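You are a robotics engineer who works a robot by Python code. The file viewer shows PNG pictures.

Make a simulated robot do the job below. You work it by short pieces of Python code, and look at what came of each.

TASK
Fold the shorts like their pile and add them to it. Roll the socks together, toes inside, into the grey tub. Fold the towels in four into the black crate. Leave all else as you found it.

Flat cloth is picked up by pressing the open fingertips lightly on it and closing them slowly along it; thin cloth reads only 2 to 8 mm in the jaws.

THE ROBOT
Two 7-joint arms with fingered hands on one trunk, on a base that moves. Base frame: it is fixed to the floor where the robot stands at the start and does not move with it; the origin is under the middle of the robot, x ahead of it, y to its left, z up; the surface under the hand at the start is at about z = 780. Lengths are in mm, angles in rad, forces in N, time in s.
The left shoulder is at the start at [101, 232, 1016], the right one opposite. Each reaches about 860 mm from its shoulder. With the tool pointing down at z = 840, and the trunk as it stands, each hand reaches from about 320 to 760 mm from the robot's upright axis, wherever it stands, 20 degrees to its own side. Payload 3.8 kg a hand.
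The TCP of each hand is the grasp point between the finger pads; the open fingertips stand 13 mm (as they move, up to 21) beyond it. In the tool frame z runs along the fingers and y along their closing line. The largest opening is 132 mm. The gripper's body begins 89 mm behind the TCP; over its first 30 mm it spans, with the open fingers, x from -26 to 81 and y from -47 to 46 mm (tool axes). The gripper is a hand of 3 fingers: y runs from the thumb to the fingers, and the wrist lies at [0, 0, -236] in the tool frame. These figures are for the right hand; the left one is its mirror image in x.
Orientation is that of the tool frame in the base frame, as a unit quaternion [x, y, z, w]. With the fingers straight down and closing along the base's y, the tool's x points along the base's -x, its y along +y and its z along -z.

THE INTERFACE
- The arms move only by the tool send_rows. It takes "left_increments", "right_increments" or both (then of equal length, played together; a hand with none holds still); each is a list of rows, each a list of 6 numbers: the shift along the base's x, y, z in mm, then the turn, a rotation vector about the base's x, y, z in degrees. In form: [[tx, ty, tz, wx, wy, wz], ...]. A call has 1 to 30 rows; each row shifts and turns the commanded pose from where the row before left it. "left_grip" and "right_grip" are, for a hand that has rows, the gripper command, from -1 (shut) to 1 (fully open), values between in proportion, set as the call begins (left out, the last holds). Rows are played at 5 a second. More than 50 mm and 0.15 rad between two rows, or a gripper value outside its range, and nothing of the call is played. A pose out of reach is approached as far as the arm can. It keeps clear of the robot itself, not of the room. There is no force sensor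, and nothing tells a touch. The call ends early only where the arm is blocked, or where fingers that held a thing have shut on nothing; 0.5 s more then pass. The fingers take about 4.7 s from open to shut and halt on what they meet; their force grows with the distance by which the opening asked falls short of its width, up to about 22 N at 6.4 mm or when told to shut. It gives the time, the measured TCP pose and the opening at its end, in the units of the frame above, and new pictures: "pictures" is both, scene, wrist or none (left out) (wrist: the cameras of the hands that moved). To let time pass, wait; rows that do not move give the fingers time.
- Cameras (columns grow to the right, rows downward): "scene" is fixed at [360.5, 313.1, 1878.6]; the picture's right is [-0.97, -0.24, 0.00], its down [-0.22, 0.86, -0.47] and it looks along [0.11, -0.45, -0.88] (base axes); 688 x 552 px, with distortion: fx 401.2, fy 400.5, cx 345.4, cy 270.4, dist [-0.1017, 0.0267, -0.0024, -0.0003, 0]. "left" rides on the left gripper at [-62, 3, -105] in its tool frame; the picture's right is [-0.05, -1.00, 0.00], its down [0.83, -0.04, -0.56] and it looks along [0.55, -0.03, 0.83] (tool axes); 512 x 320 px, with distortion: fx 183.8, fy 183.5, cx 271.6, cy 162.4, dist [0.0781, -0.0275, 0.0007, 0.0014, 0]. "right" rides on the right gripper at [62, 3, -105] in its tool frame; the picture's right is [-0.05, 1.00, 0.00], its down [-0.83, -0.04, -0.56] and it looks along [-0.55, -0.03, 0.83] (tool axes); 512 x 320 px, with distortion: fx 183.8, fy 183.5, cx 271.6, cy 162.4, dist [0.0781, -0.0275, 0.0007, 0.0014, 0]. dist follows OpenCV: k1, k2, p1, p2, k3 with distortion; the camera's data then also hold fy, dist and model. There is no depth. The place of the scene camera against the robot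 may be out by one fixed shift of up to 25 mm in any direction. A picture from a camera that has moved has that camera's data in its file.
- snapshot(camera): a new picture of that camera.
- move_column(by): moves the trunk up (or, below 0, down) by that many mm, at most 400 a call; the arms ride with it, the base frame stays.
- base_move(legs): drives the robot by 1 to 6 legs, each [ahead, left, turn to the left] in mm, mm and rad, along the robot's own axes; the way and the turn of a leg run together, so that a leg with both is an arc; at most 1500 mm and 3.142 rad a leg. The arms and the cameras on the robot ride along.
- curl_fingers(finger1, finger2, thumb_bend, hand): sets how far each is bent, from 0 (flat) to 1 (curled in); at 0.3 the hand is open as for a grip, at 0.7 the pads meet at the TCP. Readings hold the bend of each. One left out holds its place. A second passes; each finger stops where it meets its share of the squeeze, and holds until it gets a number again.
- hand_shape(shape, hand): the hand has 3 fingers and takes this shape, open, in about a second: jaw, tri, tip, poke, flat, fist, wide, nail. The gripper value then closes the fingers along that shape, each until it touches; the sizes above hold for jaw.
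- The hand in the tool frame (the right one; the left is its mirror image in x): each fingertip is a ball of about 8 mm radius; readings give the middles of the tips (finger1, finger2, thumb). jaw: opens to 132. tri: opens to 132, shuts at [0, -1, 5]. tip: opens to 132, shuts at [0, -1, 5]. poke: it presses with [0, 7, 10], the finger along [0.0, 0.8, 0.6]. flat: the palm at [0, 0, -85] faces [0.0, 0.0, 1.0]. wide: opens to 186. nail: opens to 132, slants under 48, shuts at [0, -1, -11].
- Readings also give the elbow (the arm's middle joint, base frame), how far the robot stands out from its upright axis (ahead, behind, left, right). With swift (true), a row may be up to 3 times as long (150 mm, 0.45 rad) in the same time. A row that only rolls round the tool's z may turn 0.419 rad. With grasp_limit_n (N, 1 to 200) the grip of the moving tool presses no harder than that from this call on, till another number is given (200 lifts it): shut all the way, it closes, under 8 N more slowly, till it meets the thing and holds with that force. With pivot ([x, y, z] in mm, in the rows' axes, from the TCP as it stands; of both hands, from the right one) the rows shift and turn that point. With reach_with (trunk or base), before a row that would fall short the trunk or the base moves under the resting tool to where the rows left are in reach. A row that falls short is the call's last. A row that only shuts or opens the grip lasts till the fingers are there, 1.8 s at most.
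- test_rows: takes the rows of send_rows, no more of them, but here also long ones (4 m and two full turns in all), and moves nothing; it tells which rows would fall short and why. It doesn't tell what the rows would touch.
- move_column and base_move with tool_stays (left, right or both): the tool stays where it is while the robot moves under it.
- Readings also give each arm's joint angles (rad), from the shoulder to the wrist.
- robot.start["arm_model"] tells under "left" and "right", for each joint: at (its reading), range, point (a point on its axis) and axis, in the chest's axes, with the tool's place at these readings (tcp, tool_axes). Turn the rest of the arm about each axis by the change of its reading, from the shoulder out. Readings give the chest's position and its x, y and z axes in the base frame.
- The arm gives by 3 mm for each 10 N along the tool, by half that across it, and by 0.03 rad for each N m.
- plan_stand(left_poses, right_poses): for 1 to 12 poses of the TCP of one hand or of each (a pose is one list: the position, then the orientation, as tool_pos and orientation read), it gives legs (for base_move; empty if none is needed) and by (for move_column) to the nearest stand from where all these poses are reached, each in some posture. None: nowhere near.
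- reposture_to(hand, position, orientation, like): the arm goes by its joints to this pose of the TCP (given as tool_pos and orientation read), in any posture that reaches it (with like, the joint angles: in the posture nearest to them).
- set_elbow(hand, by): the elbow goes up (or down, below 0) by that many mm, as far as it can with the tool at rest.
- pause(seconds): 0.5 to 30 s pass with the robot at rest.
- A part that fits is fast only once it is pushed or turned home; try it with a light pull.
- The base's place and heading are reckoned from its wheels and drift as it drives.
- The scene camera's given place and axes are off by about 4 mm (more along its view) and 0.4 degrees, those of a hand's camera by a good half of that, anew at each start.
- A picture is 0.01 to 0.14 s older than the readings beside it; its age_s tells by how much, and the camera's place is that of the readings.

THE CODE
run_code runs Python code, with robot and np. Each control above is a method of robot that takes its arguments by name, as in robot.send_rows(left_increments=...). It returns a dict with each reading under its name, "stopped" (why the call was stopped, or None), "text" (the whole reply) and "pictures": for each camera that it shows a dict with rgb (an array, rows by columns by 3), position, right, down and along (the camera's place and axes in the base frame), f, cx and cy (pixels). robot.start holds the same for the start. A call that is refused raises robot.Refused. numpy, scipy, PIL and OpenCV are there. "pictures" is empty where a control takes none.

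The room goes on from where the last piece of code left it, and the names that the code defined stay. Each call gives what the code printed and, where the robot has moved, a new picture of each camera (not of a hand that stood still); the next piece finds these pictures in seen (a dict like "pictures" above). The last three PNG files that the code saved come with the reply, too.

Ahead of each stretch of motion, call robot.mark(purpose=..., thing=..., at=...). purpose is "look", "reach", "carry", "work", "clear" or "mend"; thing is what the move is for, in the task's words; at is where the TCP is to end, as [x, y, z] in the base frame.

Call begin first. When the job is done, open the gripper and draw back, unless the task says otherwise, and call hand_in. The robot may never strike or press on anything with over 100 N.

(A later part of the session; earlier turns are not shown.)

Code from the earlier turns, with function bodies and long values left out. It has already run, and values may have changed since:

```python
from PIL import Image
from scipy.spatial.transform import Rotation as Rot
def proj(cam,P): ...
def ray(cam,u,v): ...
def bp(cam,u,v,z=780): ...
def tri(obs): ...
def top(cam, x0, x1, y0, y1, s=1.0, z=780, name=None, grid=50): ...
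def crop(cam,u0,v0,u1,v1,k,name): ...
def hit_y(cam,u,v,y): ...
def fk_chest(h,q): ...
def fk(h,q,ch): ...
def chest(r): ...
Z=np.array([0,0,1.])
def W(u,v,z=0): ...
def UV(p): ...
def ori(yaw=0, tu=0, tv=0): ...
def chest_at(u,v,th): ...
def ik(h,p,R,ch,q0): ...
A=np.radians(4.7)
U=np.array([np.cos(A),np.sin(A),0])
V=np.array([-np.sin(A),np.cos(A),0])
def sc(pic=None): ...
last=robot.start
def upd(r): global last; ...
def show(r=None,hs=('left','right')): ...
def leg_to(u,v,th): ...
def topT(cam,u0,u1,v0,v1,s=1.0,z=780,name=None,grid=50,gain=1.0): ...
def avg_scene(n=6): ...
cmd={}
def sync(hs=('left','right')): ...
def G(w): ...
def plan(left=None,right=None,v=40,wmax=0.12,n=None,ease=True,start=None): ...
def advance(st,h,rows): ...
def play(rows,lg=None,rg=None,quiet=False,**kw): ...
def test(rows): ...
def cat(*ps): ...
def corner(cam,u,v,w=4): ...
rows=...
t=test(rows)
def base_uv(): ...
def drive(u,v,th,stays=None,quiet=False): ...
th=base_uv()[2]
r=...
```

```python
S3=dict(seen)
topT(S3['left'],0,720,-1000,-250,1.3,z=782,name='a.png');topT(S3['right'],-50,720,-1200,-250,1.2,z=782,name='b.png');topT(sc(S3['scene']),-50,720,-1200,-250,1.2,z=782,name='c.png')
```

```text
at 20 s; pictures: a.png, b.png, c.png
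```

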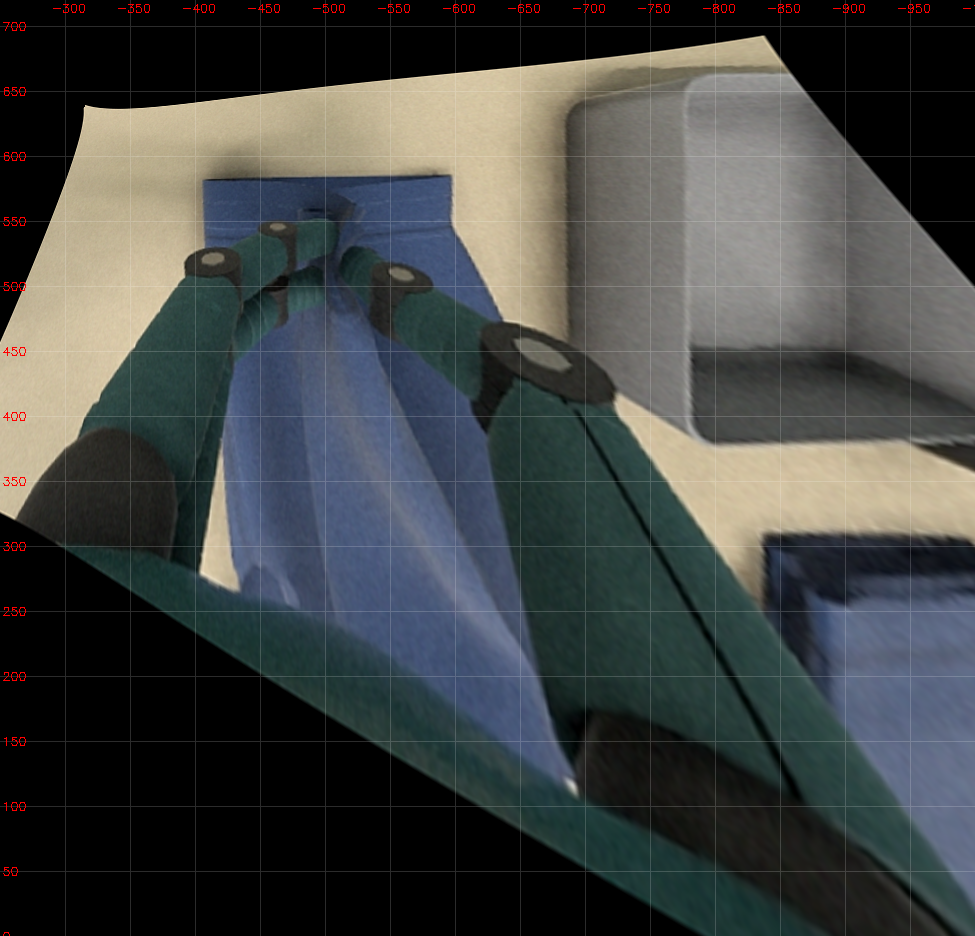

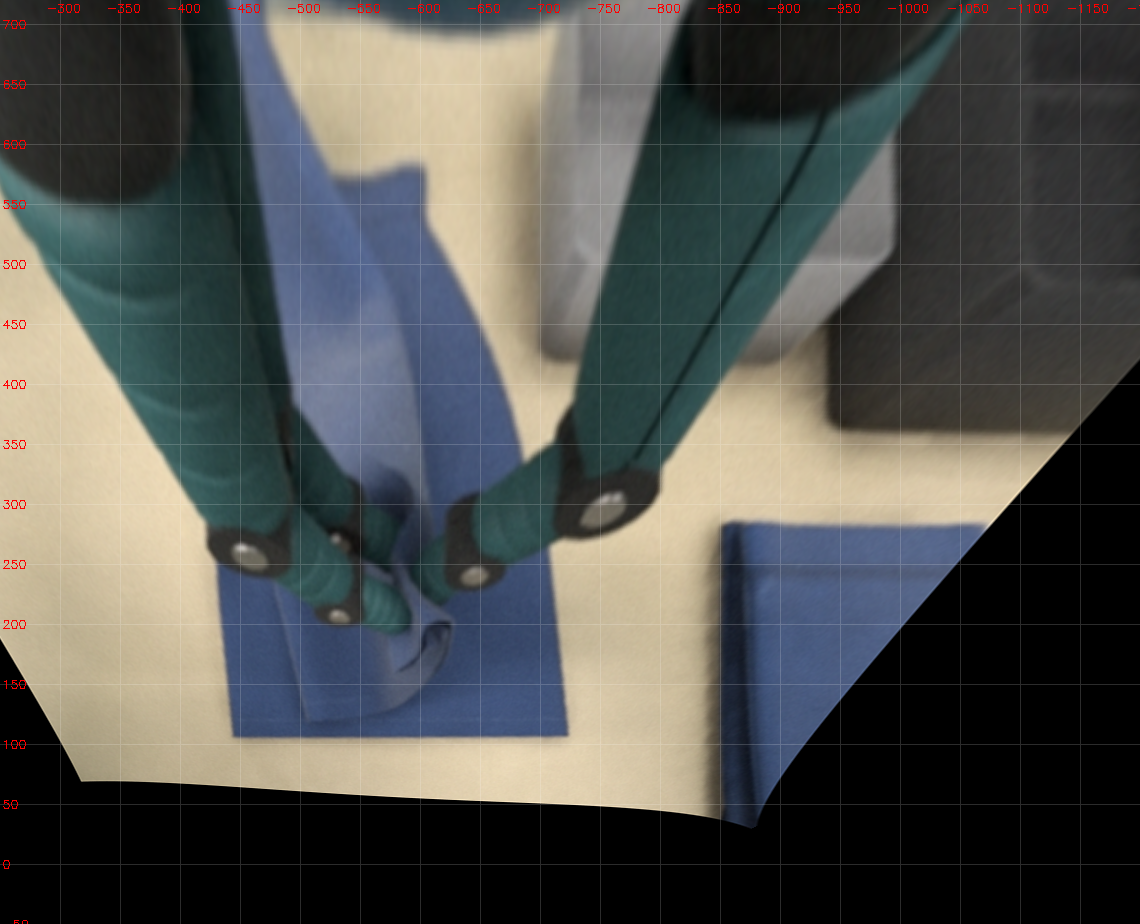

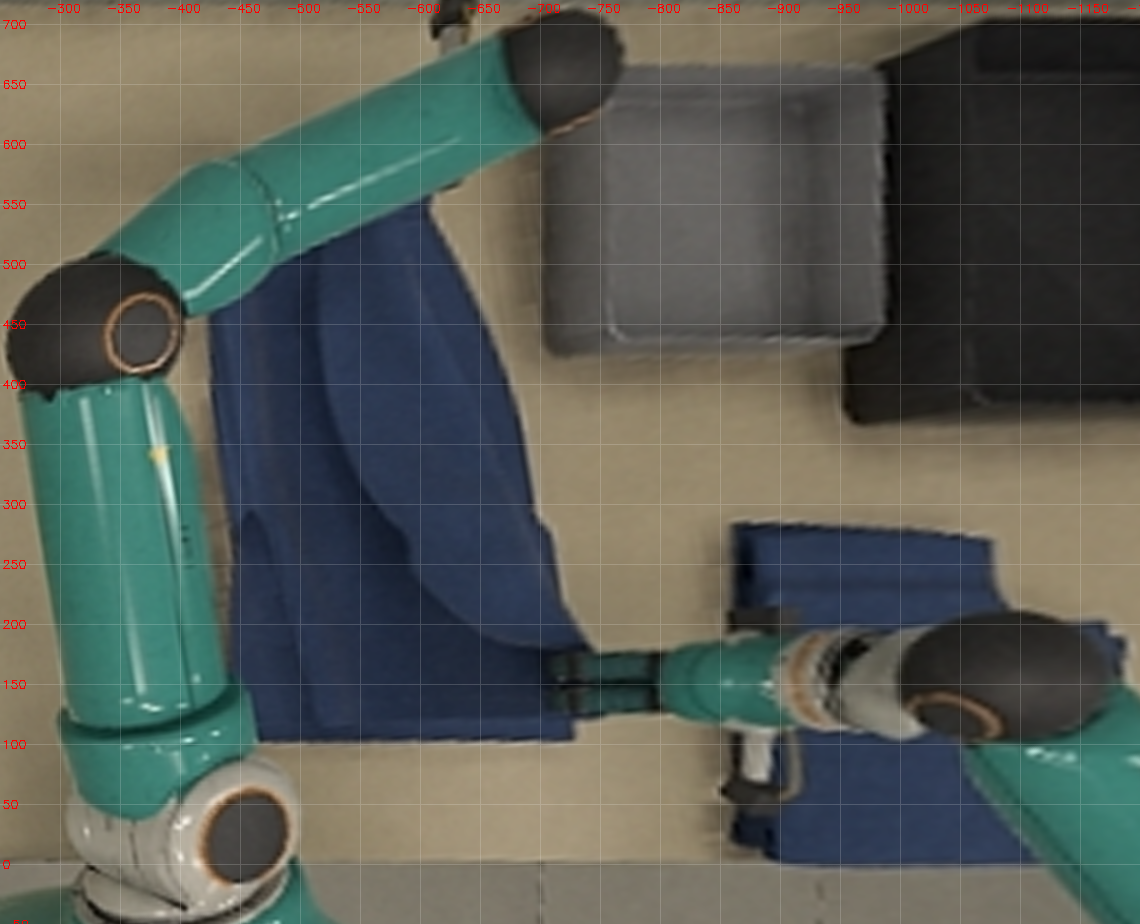

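```python
robot.mark(purpose='mend',thing='shorts',at=W(138,-440,997).tolist())
rows=plan(left=[(W(545,-475,876),ori(0,10,-5))],right=[(W(143,-510,985),ori(0)),(W(138,-440,997),ori(0))],v=32)
t=test(rows);print(t['text'][:100])
if 'every row is in reach' in t: r=play(rows)
```

```text
every row is in reach
left fingertips at the last pose, as now bent (base frame): [[855.0, -421.0, 8
t=21.8 N=7 left uvz=[ 545.4 -474.9  876.5] err=[0.4 0.1 0.5] [-0.3  0.1  0.2] w=0.9 q=[ 2.13  1.63 -1.46  1.47 -1.46  1.47 -0.38] tips=[[-12.8, 6.8, 5.9], [12.2, 8.8, 4.2], [0.4, -8.8, 4.4]]
t=21.8 N=7 right uvz=[ 137.5 -440.1  996.4] err=[-0.5 -0.1 -0.6] [0.1 0.  0. ] w=0.0 q=[ 2.73  0.31 -1.24  1.49  2.13 -1.65 -0.6 ] tips=[[12.6, 5.3, 5.0], [-12.2, 4.5, 5.1], [0.2, -9.6, 4.2]]
at 22 s; pictures: scene, right, left
```

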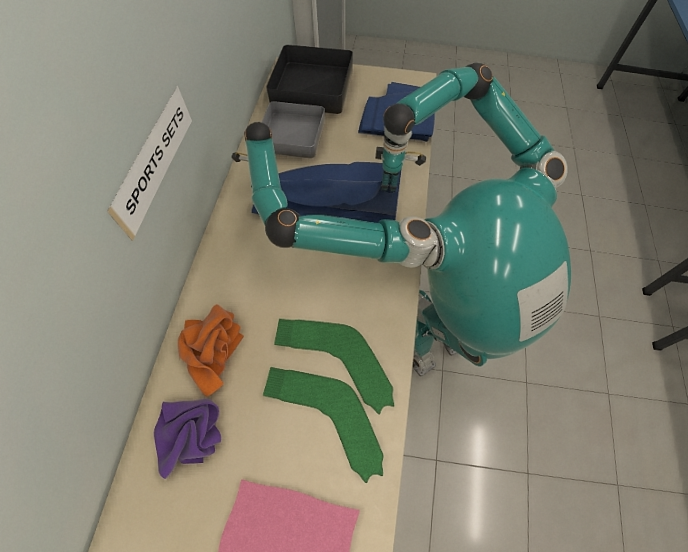

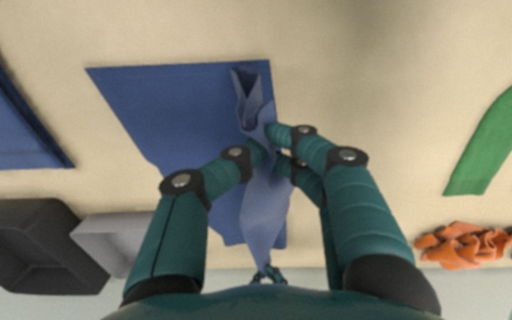

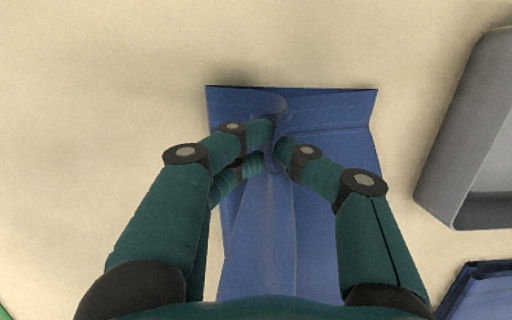

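```python
S4=dict(seen)
crop(S4['right'],160,30,360,200,6,'a.png');crop(S4['scene'],240,130,440,240,6,'b.png')
for p in [(231,68),(258,72),(269,60),(86,69)]: print(UV(bp(S4['right'],*p,z=785)))
```

```text
[ 111.29 -499.99  785.  ]
[ 118.52 -459.67  785.  ]
[ 103.68 -441.86  785.  ]
[ 105.05 -713.73  785.  ]
at 22 s; pictures: a.png, b.png
```

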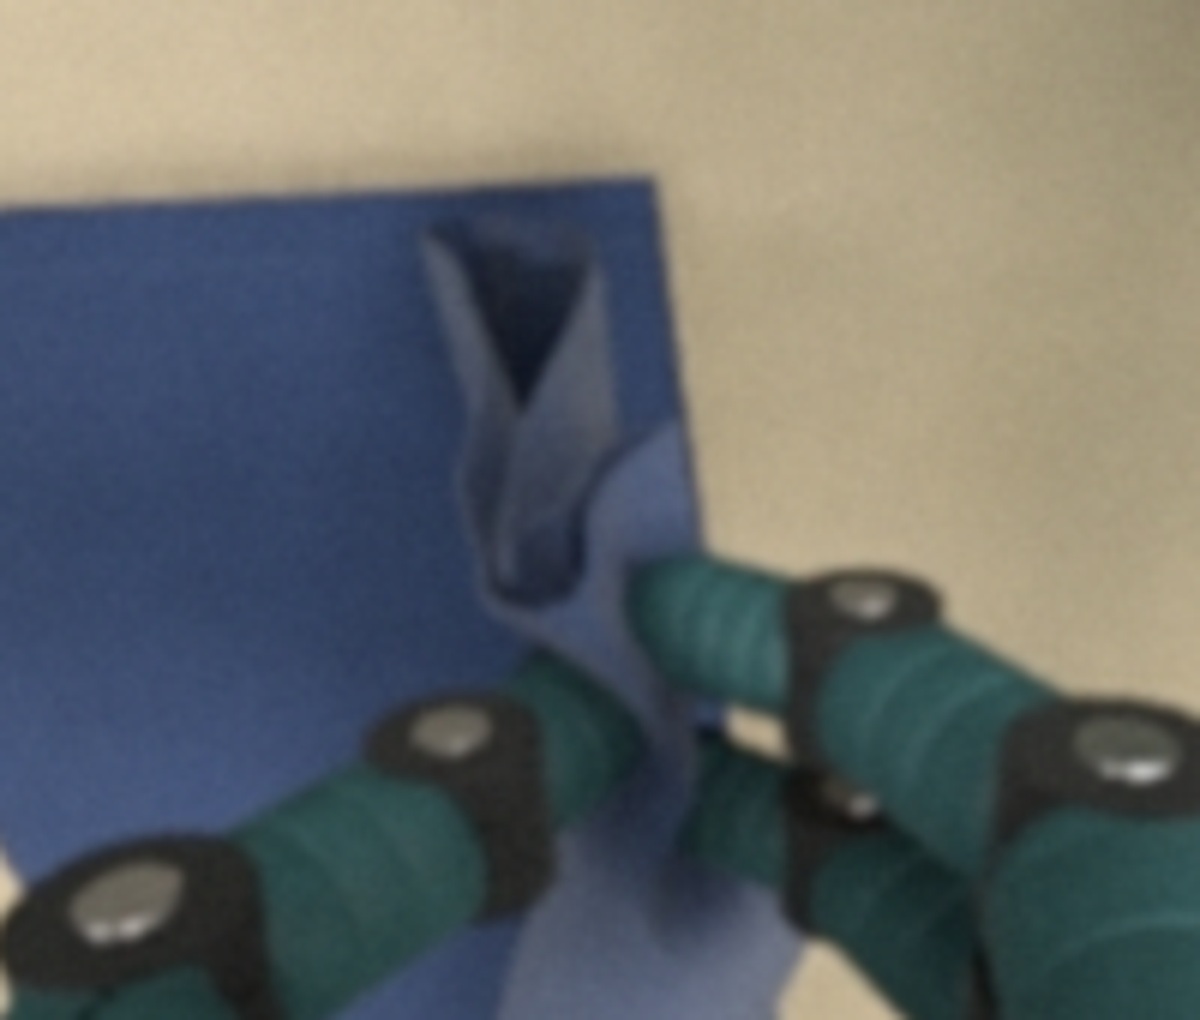

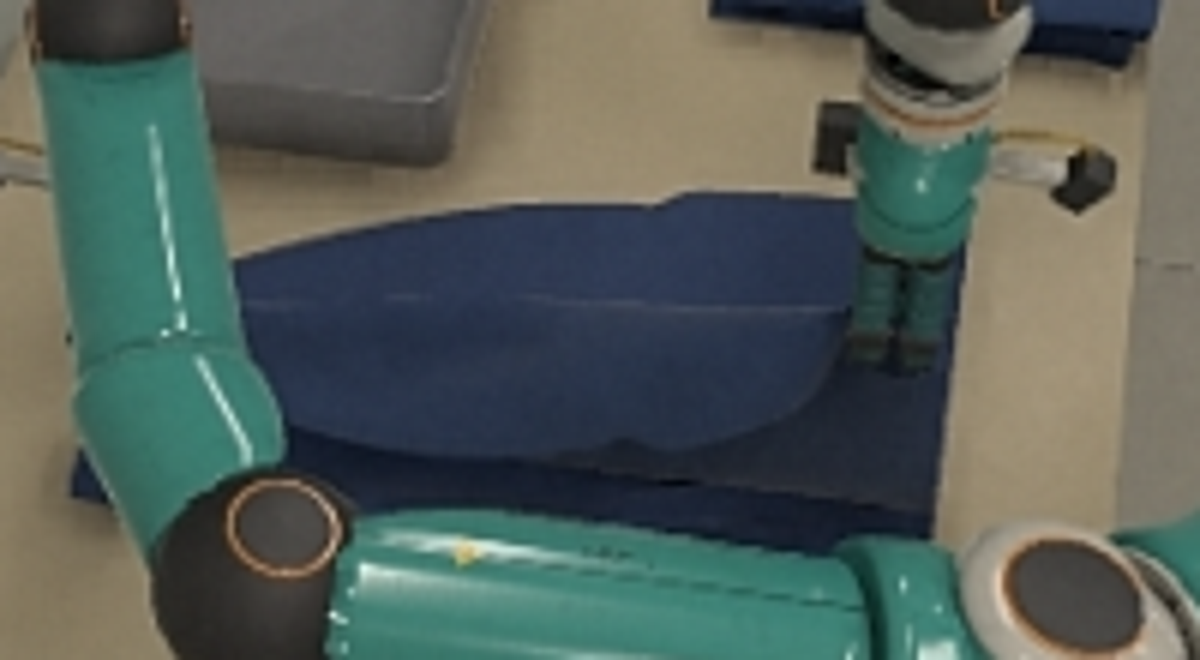

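```python
robot.mark(purpose='mend',thing='shorts',at=W(135,-402,1036).tolist())
rows=plan(left=[(W(548,-400,917),ori(0,8,0))],right=[(W(135,-402,1036),ori(0))],v=25)
t=test(rows);print(t['text'][:100])
if 'every row is in reach' in t: r=play(rows)
```

```text
every row is in reach
left fingertips at the last pose, as now bent (base frame): [[851.0, -346.0, 9
t=23.5 N=5 left uvz=[ 548.1 -400.3  917.5] err=[ 0.1 -0.3  0.5] [-0.1 -0.  -0.1] w=0.9 q=[ 2.18  1.74 -1.42  1.46 -1.45  1.67 -0.5 ] tips=[[-12.8, 6.8, 5.9], [12.2, 8.8, 4.2], [0.4, -8.8, 4.4]]
t=23.5 N=5 right uvz=[ 135.1 -401.5 1035.7] err=[ 0.1  0.5 -0.3] [0.2 0.  0.1] w=0.0 q=[ 2.83  0.23 -1.18  1.35  2.18 -1.72 -0.59] tips=[[12.6, 5.3, 5.0], [-12.2, 4.5, 5.1], [0.2, -9.6, 4.2]]
at 24 s; pictures: scene, right, left
```

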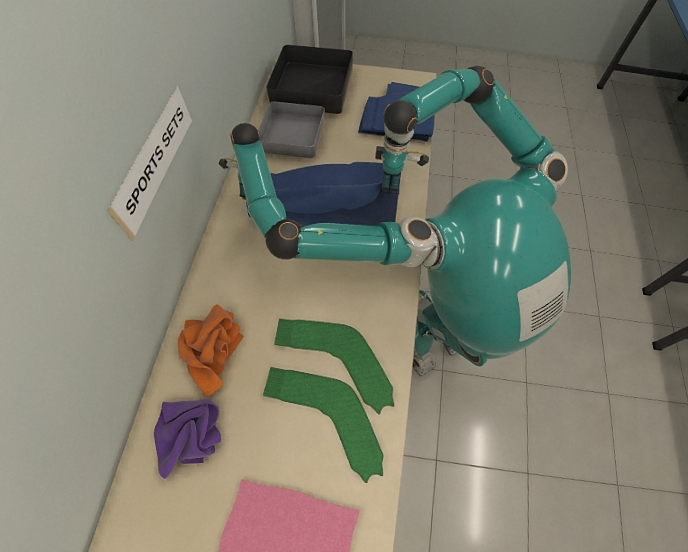

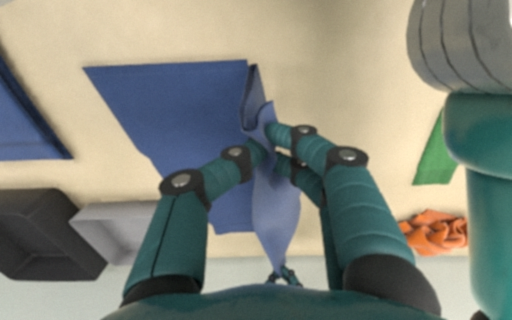

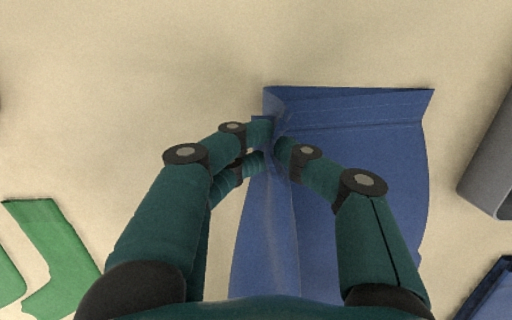

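```python
S5=dict(seen)
print(UV(bp(S5['right'],82,67,z=783)),UV(bp(S5['right'],247,60,z=783)),UV(bp(S5['left'],434,88,z=785)),UV(bp(S5['left'],263,87,z=785)))
robot.mark(purpose='work',thing='shorts',at=W(554,-522,808).tolist())
rows=plan(left=[(W(549,-415,905),ori(0,8,4)),(W(552,-470,860),ori(0,10,18)),(W(554,-522,808),ori(0,12,32))],
          right=[(W(134,-420,1008),ori(0,0,3)),(W(132,-535,912),ori(0,0,18)),(W(131,-645,810),ori(0,0,35))],v=28)
t=test(rows);print(t['text'][:100])
if 'every row is in reach' in t: r=play(rows)
```

```text
[ 103.06 -715.34  783.  ] [ 102.62 -440.25  783.  ] [ 585.63 -593.66  785.  ] [ 579.58 -389.5   785.  ]
every row is in reach
left fingertips at the last pose, as now bent (base frame): [[867.0, -465.0, 8
t=27.0 N=14 left uvz=[ 553.8 -522.4  808.1] err=[-0.2 -0.4  0.1] [-0.1 -0.1 -0.1] w=0.9 q=[ 2.1   0.96 -1.66  0.76 -1.7   1.83 -0.5 ] tips=[[-12.8, 6.8, 5.9], [12.2, 8.8, 4.2], [0.4, -8.8, 4.4]]
t=27.0 N=14 right uvz=[ 130.8 -644.5  809.6] err=[-0.2  0.5 -0.4] [ 0.1 -0.1  0.1] w=0.0 q=[ 1.96  0.79 -1.22  1.56  2.1  -1.42 -1.28] tips=[[12.6, 5.3, 5.0], [-12.2, 4.5, 5.1], [0.2, -9.6, 4.2]]
at 27 s; pictures: scene, right, left
```

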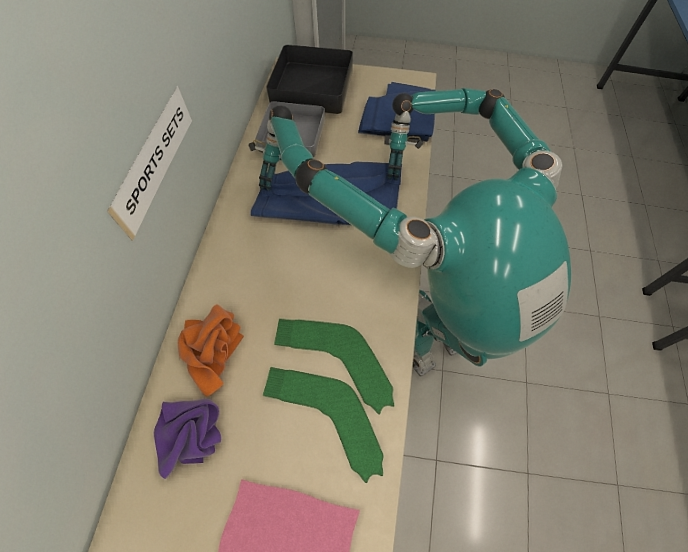

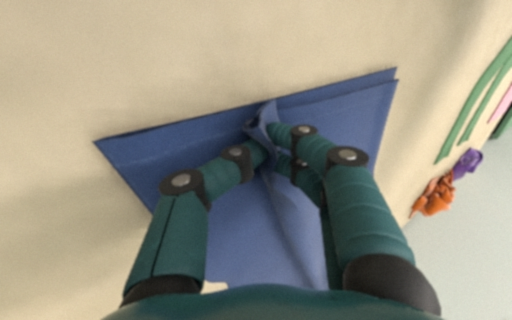

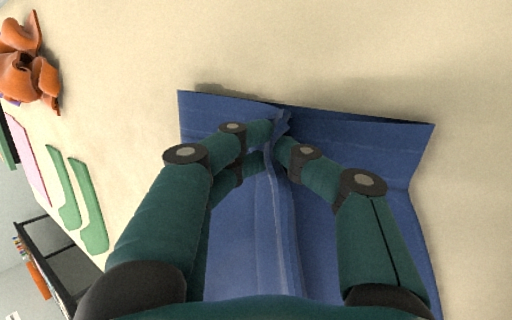

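```python
robot.mark(purpose='clear',thing='shorts',at=W(554,-545,806).tolist())
rows=plan(left=[(W(554,-542,806),ori(0,12,12))],right=[(W(131,-665,808),ori(0,0,14))],n=7)
r=play(rows,lg=36,rg=36)
crop(sc(),230,130,430,240,6,'a.png')
```

```text
t=29.0 N=7 left uvz=[ 553.8 -542.5  805.8] err=[-0.2 -0.5 -0.2] [ 0.2  0.1 -0. ] w=36.5 q=[ 2.08  1.19 -1.53  1.08 -1.63  1.61 -0.37] tips=[[-11.2, 26.8, 5.1], [12.6, 26.5, 4.8], [0.9, -26.6, 4.2]]
t=29.0 N=7 right uvz=[ 130.4 -664.9  807.6] err=[-0.6  0.1 -0.4] [-0.1  0.1 -0.1] w=37.2 q=[ 2.13  0.78 -1.34  1.67  1.87 -1.44 -1.08] tips=[[11.7, 26.1, 4.8], [-11.7, 25.4, 5.6], [0.5, -27.0, 4.0]]
at 29 s; pictures: scene, right, left, a.png
```

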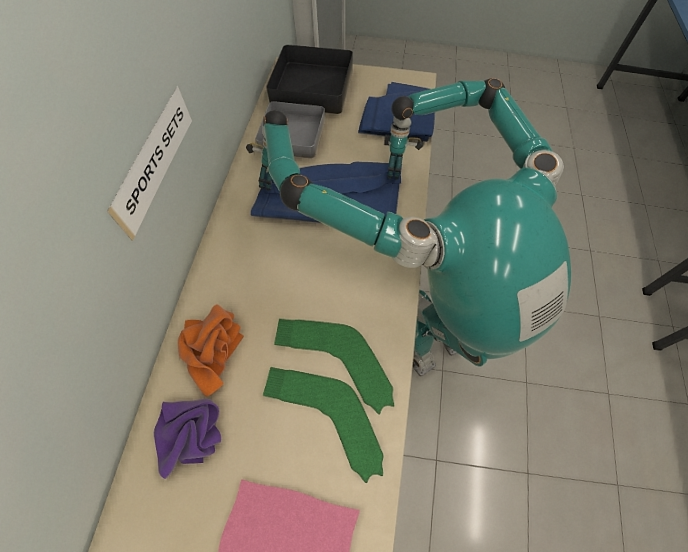

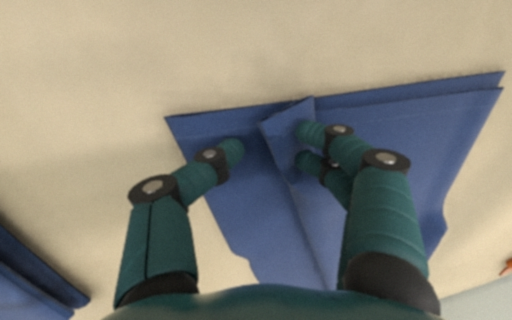

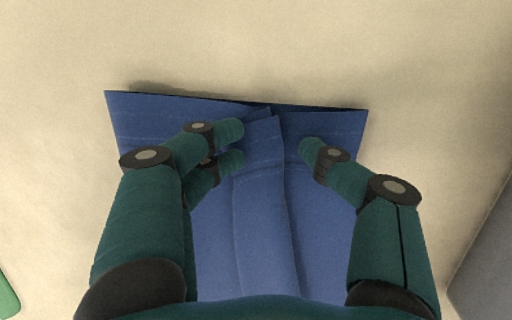

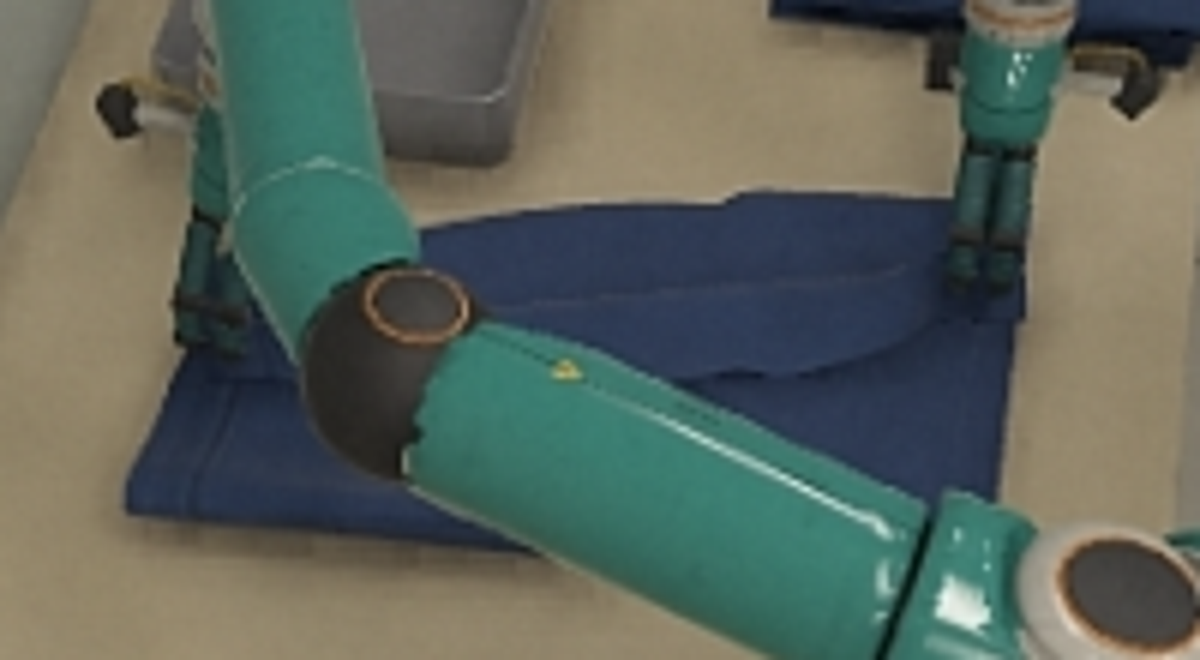

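```python
def at_tip(p,R,off): return (np.array(p)-R.apply(off),R)
robot.mark(purpose='work',thing='shorts',at=W(554,-640,800).tolist())
FO=[0,33,5]
rows=plan(left=[at_tip(W(554,-509,799),ori(0,6,2),FO),at_tip(W(554,-510,790),ori(0,5,-7),FO)],right=[at_tip(W(131,-632,805),ori(0,0,3),FO),at_tip(W(131,-633,796),ori(0,0,-7),FO)],n=5)
r=play(rows,lg=50,rg=50)
```

```text
t=30.3 N=5 left uvz=[ 553.9 -541.5  801.8] err=[0.5 0.6 2.8] [-0.1  0.1  0.1] w=50.2 q=[ 1.95  1.39 -1.39  1.21 -1.43  1.37 -0.44] tips=[[-12.3, 32.6, 5.4], [12.1, 32.8, 4.6], [-0.9, -34.4, 3.8]]
t=30.3 N=5 right uvz=[ 130.6 -664.5  805.5] err=[-0.4  0.6  0.5] [ 0.  -0.3  0. ] w=50.2 q=[ 2.27  0.67 -1.47  1.79  1.65 -1.51 -0.83] tips=[[11.5, 33.6, 4.3], [-11.5, 33.5, 5.2], [0.1, -32.8, 4.1]]
at 30 s; pictures: scene, right, left
```

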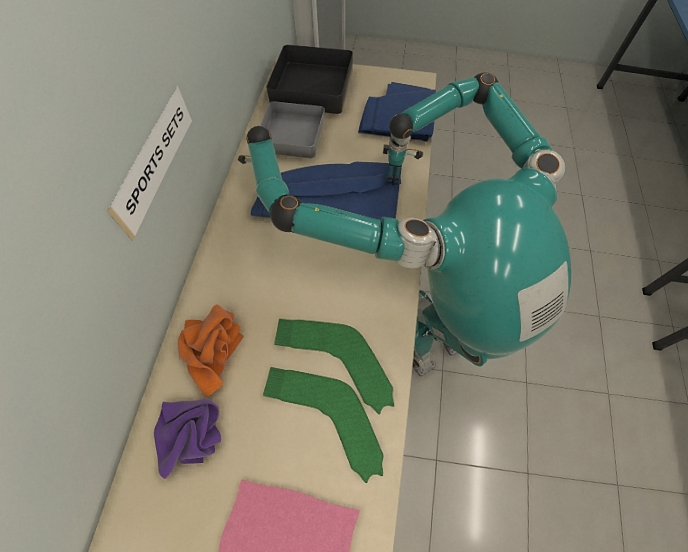

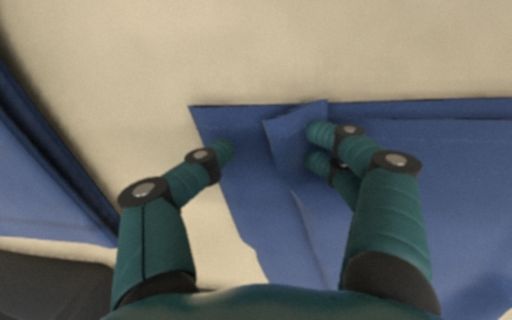

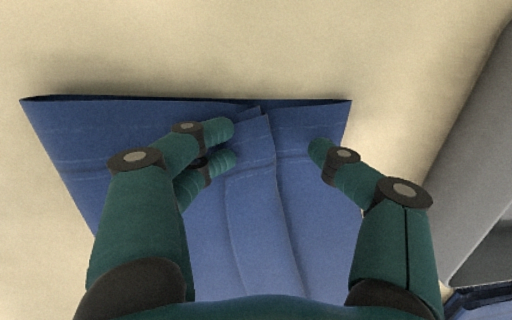

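```python
def rel(h,du=0,dv=0,dz=0): return cmd[h][0]+du*U+dv*V+dz*Z
rows=plan(left=[rel('left',0,-3,2.2),rel('left',0,-48,2.2)],right=[rel('right',0,-3,-.3),rel('right',0,-48,-.5)],v=9)
r=play(rows)
crop(sc(),230,130,430,240,6,'a.png')
```

```text
t=32.1 N=7 left uvz=[ 553.6 -588.9  802.5] err=[0.2 1.2 1.3] [-0.1  0.2  0.1] w=49.7 q=[ 1.99  1.24 -1.38  1.03 -1.45  1.4  -0.46] tips=[[-12.3, 32.6, 5.4], [12.1, 32.8, 4.6], [-0.9, -34.4, 3.8]]
t=32.1 N=7 right uvz=[ 130.6 -713.   805.3] err=[-0.4  0.1  0.8] [-0.1  0.1  0. ] w=49.7 q=[ 2.24  0.74 -1.47  1.73  1.64 -1.52 -0.96] tips=[[12.7, 32.8, 6.2], [-11.5, 33.5, 5.2], [0.1, -32.8, 4.1]]
at 32 s; pictures: scene, right, left, a.png
```

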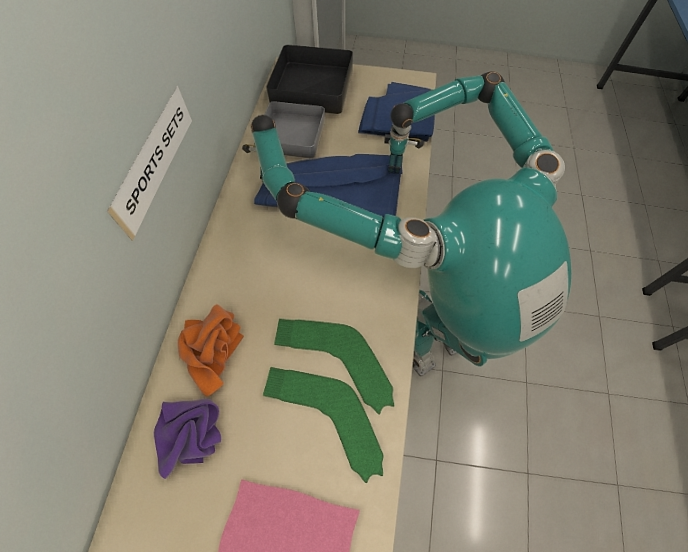

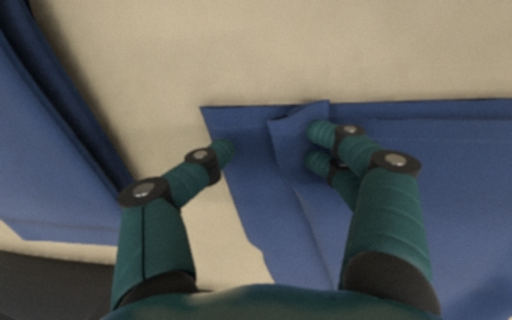

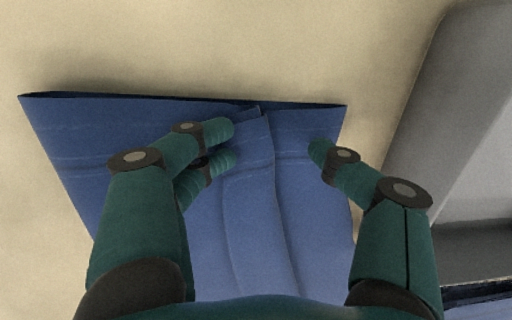

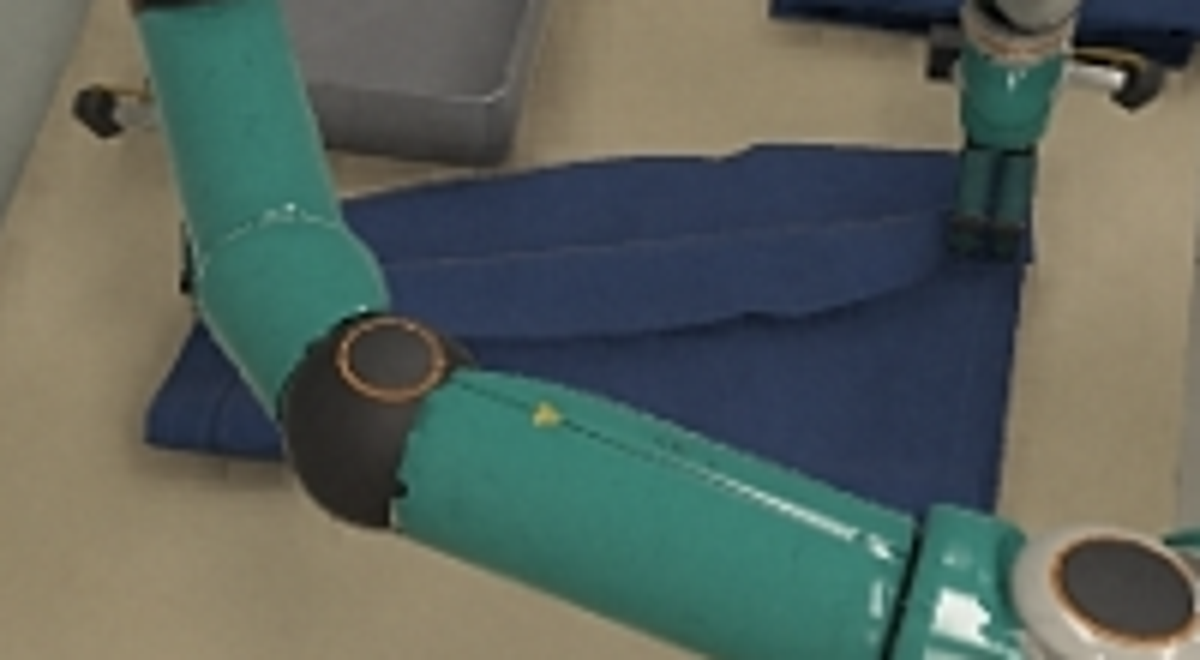

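```python
S6=dict(seen)
a=topT(S6['left'],50,650,-850,-350,1.4,z=790,gain=1.3);b=topT(S6['right'],50,650,-850,-350,1.4,z=790,gain=1.3);c=topT(avg_scene(),50,650,-850,-350,1.4,z=790,gain=1.8)
Image.fromarray(np.hstack([a,b,c])).save('a.png')
```

```text
at 32 s; pictures: none, as the robot has not moved
```

View /workdir/runs/start0/a.png

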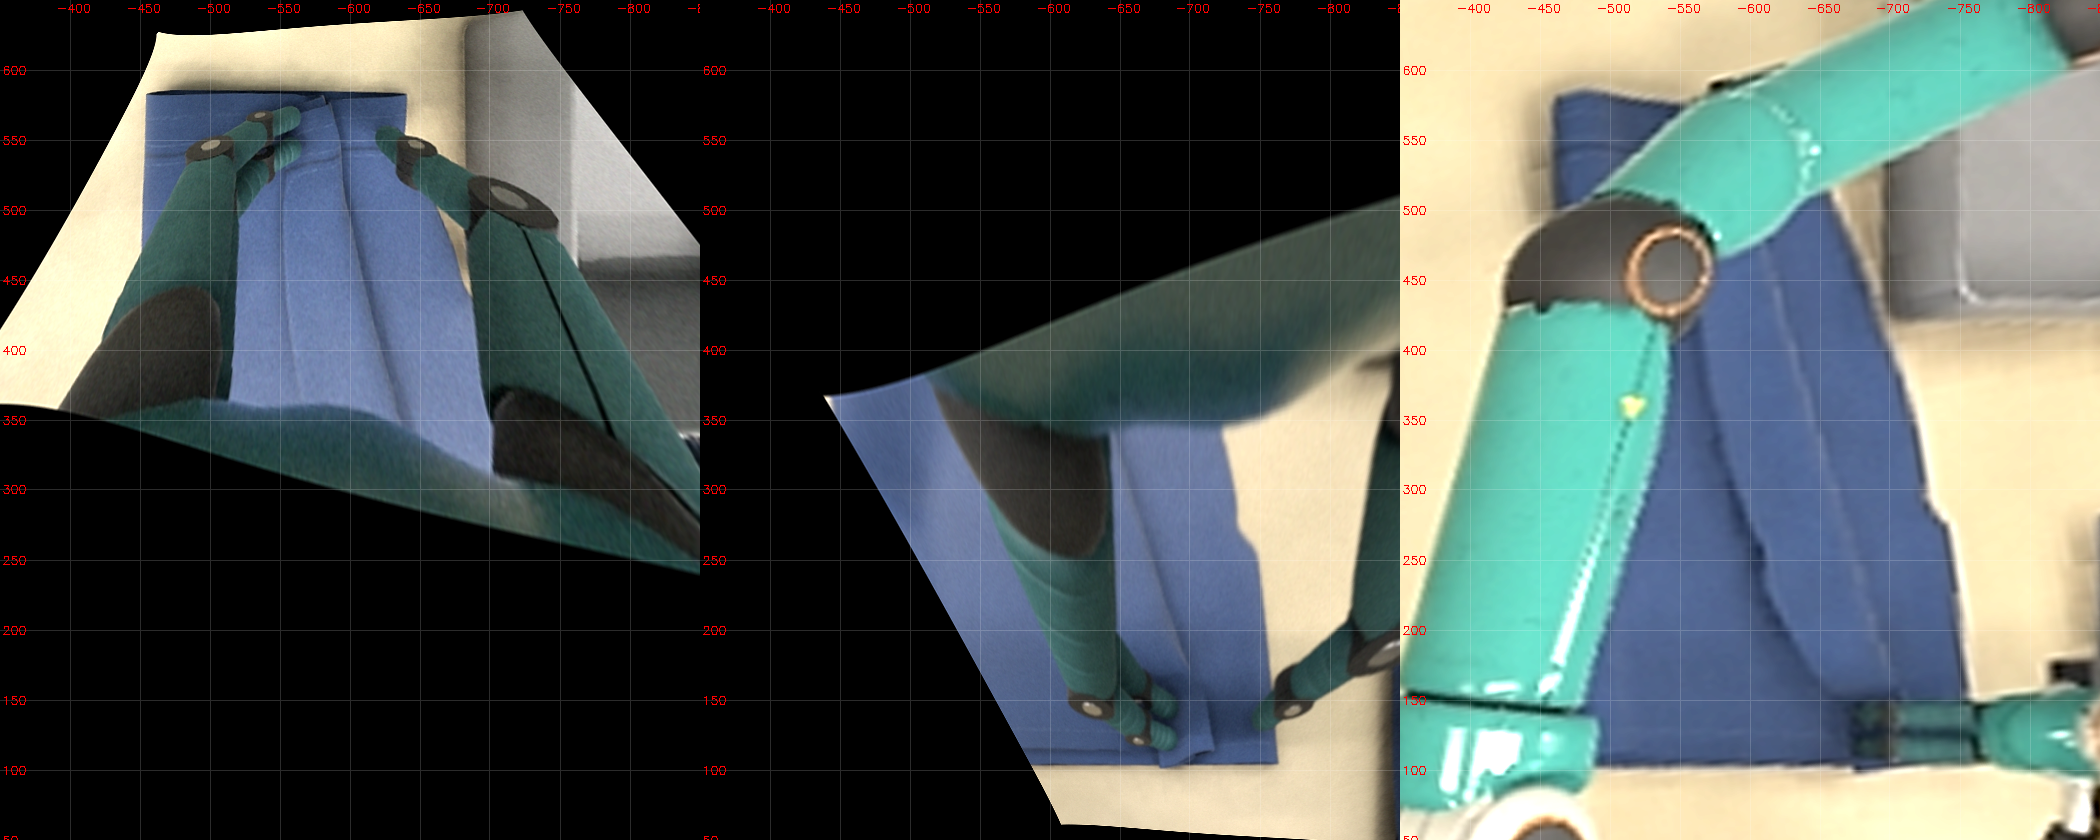

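```python
robot.mark(purpose='mend',thing='shorts',at=W(460,-543,794).tolist())
rows=plan(left=[rel('left',-8,4,20),(W(475,-548,822),ori(0)),(W(460,-543,806),ori(0)),(W(460,-543,793.5),ori(0))],
          right=[rel('right',4,6,20),(W(195,-620,824),ori(0)),(W(210,-605,810),ori(0)),(W(210,-605,797),ori(0))],v=25)
r=play(rows,lg=18,rg=18)
crop(seen['left'],170,70,370,220,4,'a.png')
```

```text
t=34.4 N=9 left uvz=[ 460.1 -543.2  794.5] err=[ 0.1 -0.2  1. ] [-0.2 -0.   0.2] w=18.3 q=[ 2.02  1.41 -1.44  1.48 -1.4   1.47 -0.18] tips=[[-11.5, 17.2, 5.4], [11.9, 17.4, 5.6], [-0.5, -16.7, 4.4]]
t=34.4 N=9 right uvz=[ 209.3 -604.7  799. ] err=[-0.7  0.3  2. ] [-0.1 -0.1 -0.2] w=18.9 q=[ 2.29  0.41 -1.45  1.42  1.74 -1.48 -0.93] tips=[[12.2, 17.2, 5.1], [-12.4, 16.8, 5.3], [-0.7, -17.7, 5.4]]
at 34 s; pictures: scene, right, left, a.png
```

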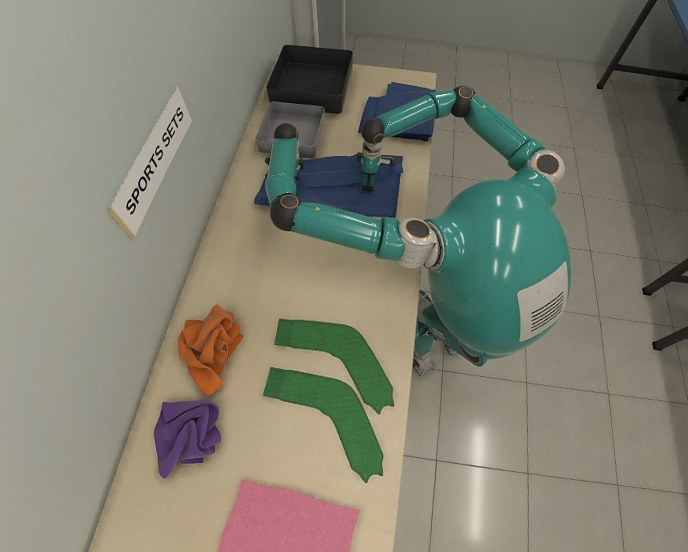

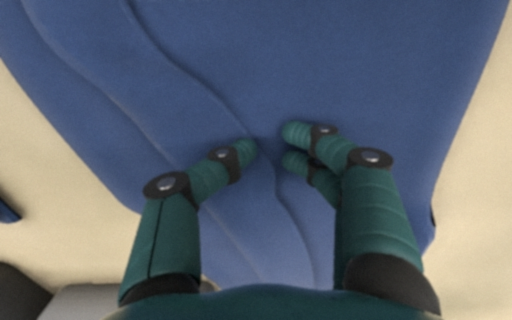

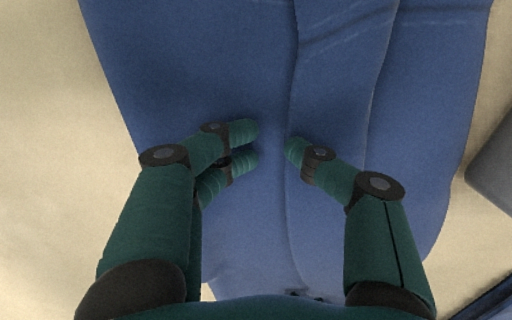

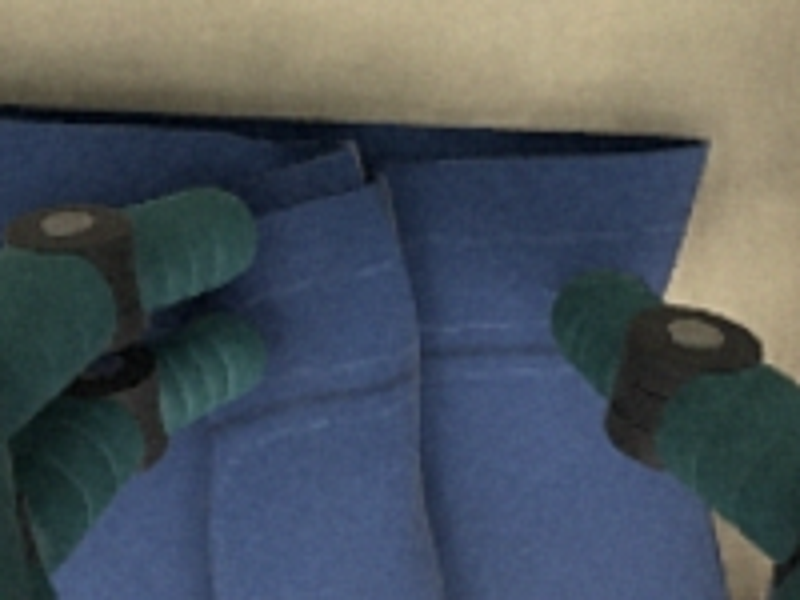

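```python
robot.mark(purpose='mend',thing='shorts',at=W(460,-530,793).tolist())
rows=plan(left=[rel('left',0,.7,-1.5),rel('left',0,7,-1.5)],right=[rel('right',0,.7,-.3),rel('right',0,7,-.3)],n=10,ease=False)
r=play(rows,lg=75,rg=75)
```

```text
t=37.3 N=10 left uvz=[ 460.  -537.4  793.5] err=[ 0.  -1.4  1.5] [-0.2 -0.   0.1] w=31.9 q=[ 2.01  1.42 -1.44  1.5  -1.4   1.46 -0.18] tips=[[-12.0, 23.5, 4.0], [11.4, 22.7, 5.3], [-0.2, -23.5, 3.4]]
t=37.3 N=10 right uvz=[ 209.9 -598.2  798.2] err=[-0.1 -0.2  1.5] [-0.1 -0.1 -0.2] w=28.4 q=[ 2.29  0.4  -1.45  1.42  1.74 -1.48 -0.92] tips=[[12.2, 21.0, 3.8], [-11.6, 21.6, 5.3], [0.1, -21.6, 4.1]]
at 37 s; pictures: scene, right, left
```

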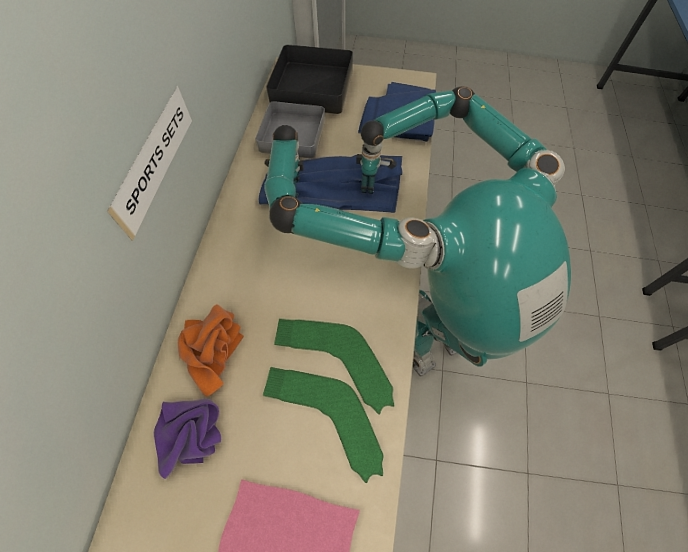

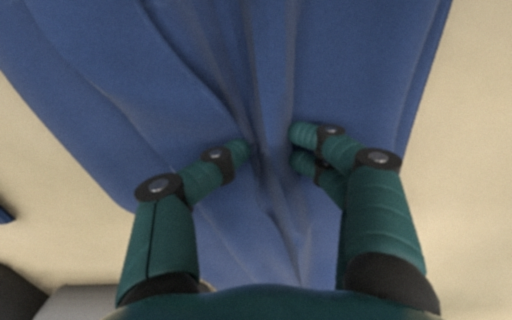

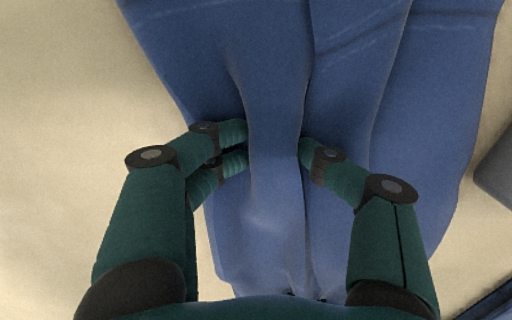

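```python
print(last['text'])
S7=dict(seen)
crop(S7['left'],106,40,406,300,4,'a.png');crop(S7['right'],106,40,406,300,4,'b.png');crop(avg_scene(),230,130,430,240,6,'c.png')
```

```text
clock: 37.3
left_tool_pos: [762.5, -497.9, 793.5]
left_orientation: [-0.042, 0.999, -0.002, 0.0]
left_width: 31.9
left_shape: jaw
left_bend: [0.61, 0.61, 0.6]
left_fingertips: [[-12.0, 23.5, 4.0], [11.4, 22.7, 5.3], [-0.2, -23.5, 3.4]]
left_joint angles: [2.007, 1.424, -1.442, 1.504, -1.398, 1.464, -0.182]
left_elbow: [657.1, -218.0, 1055.0]
right_tool_pos: [518.2, -579.0, 798.2]
right_orientation: [-0.039, 0.999, -0.001, 0.001]
right_width: 28.4
right_shape: jaw
right_bend: [0.63, 0.62, 0.61]
right_fingertips: [[12.2, 21.0, 3.8], [-11.6, 21.6, 5.3], [0.1, -21.6, 4.1]]
right_joint angles: [2.292, 0.396, -1.447, 1.422, 1.738, -1.478, -0.918]
right_elbow: [278.0, -755.1, 1056.9]
left joints allow a turn about the tool's z of: [2.793, -3.142]
right joints allow a turn about the tool's z of: [4.014, -2.094]
trunk travel left (down, up): [-303.0, 178.0]
robot x, y, heading: [100.5, -340.8, -0.779]
stands out: [640.0, 290.0, 550.0, 300.0]
chest position: [139.7, -380.0, 1003.0]
chest axes: [[0.6008, -0.5931, -0.536], [0.7026, 0.7115, 0.0003], [0.3812, -0.3768, 0.8442]]
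at 37 s; pictures: a.png, b.png, c.png
```

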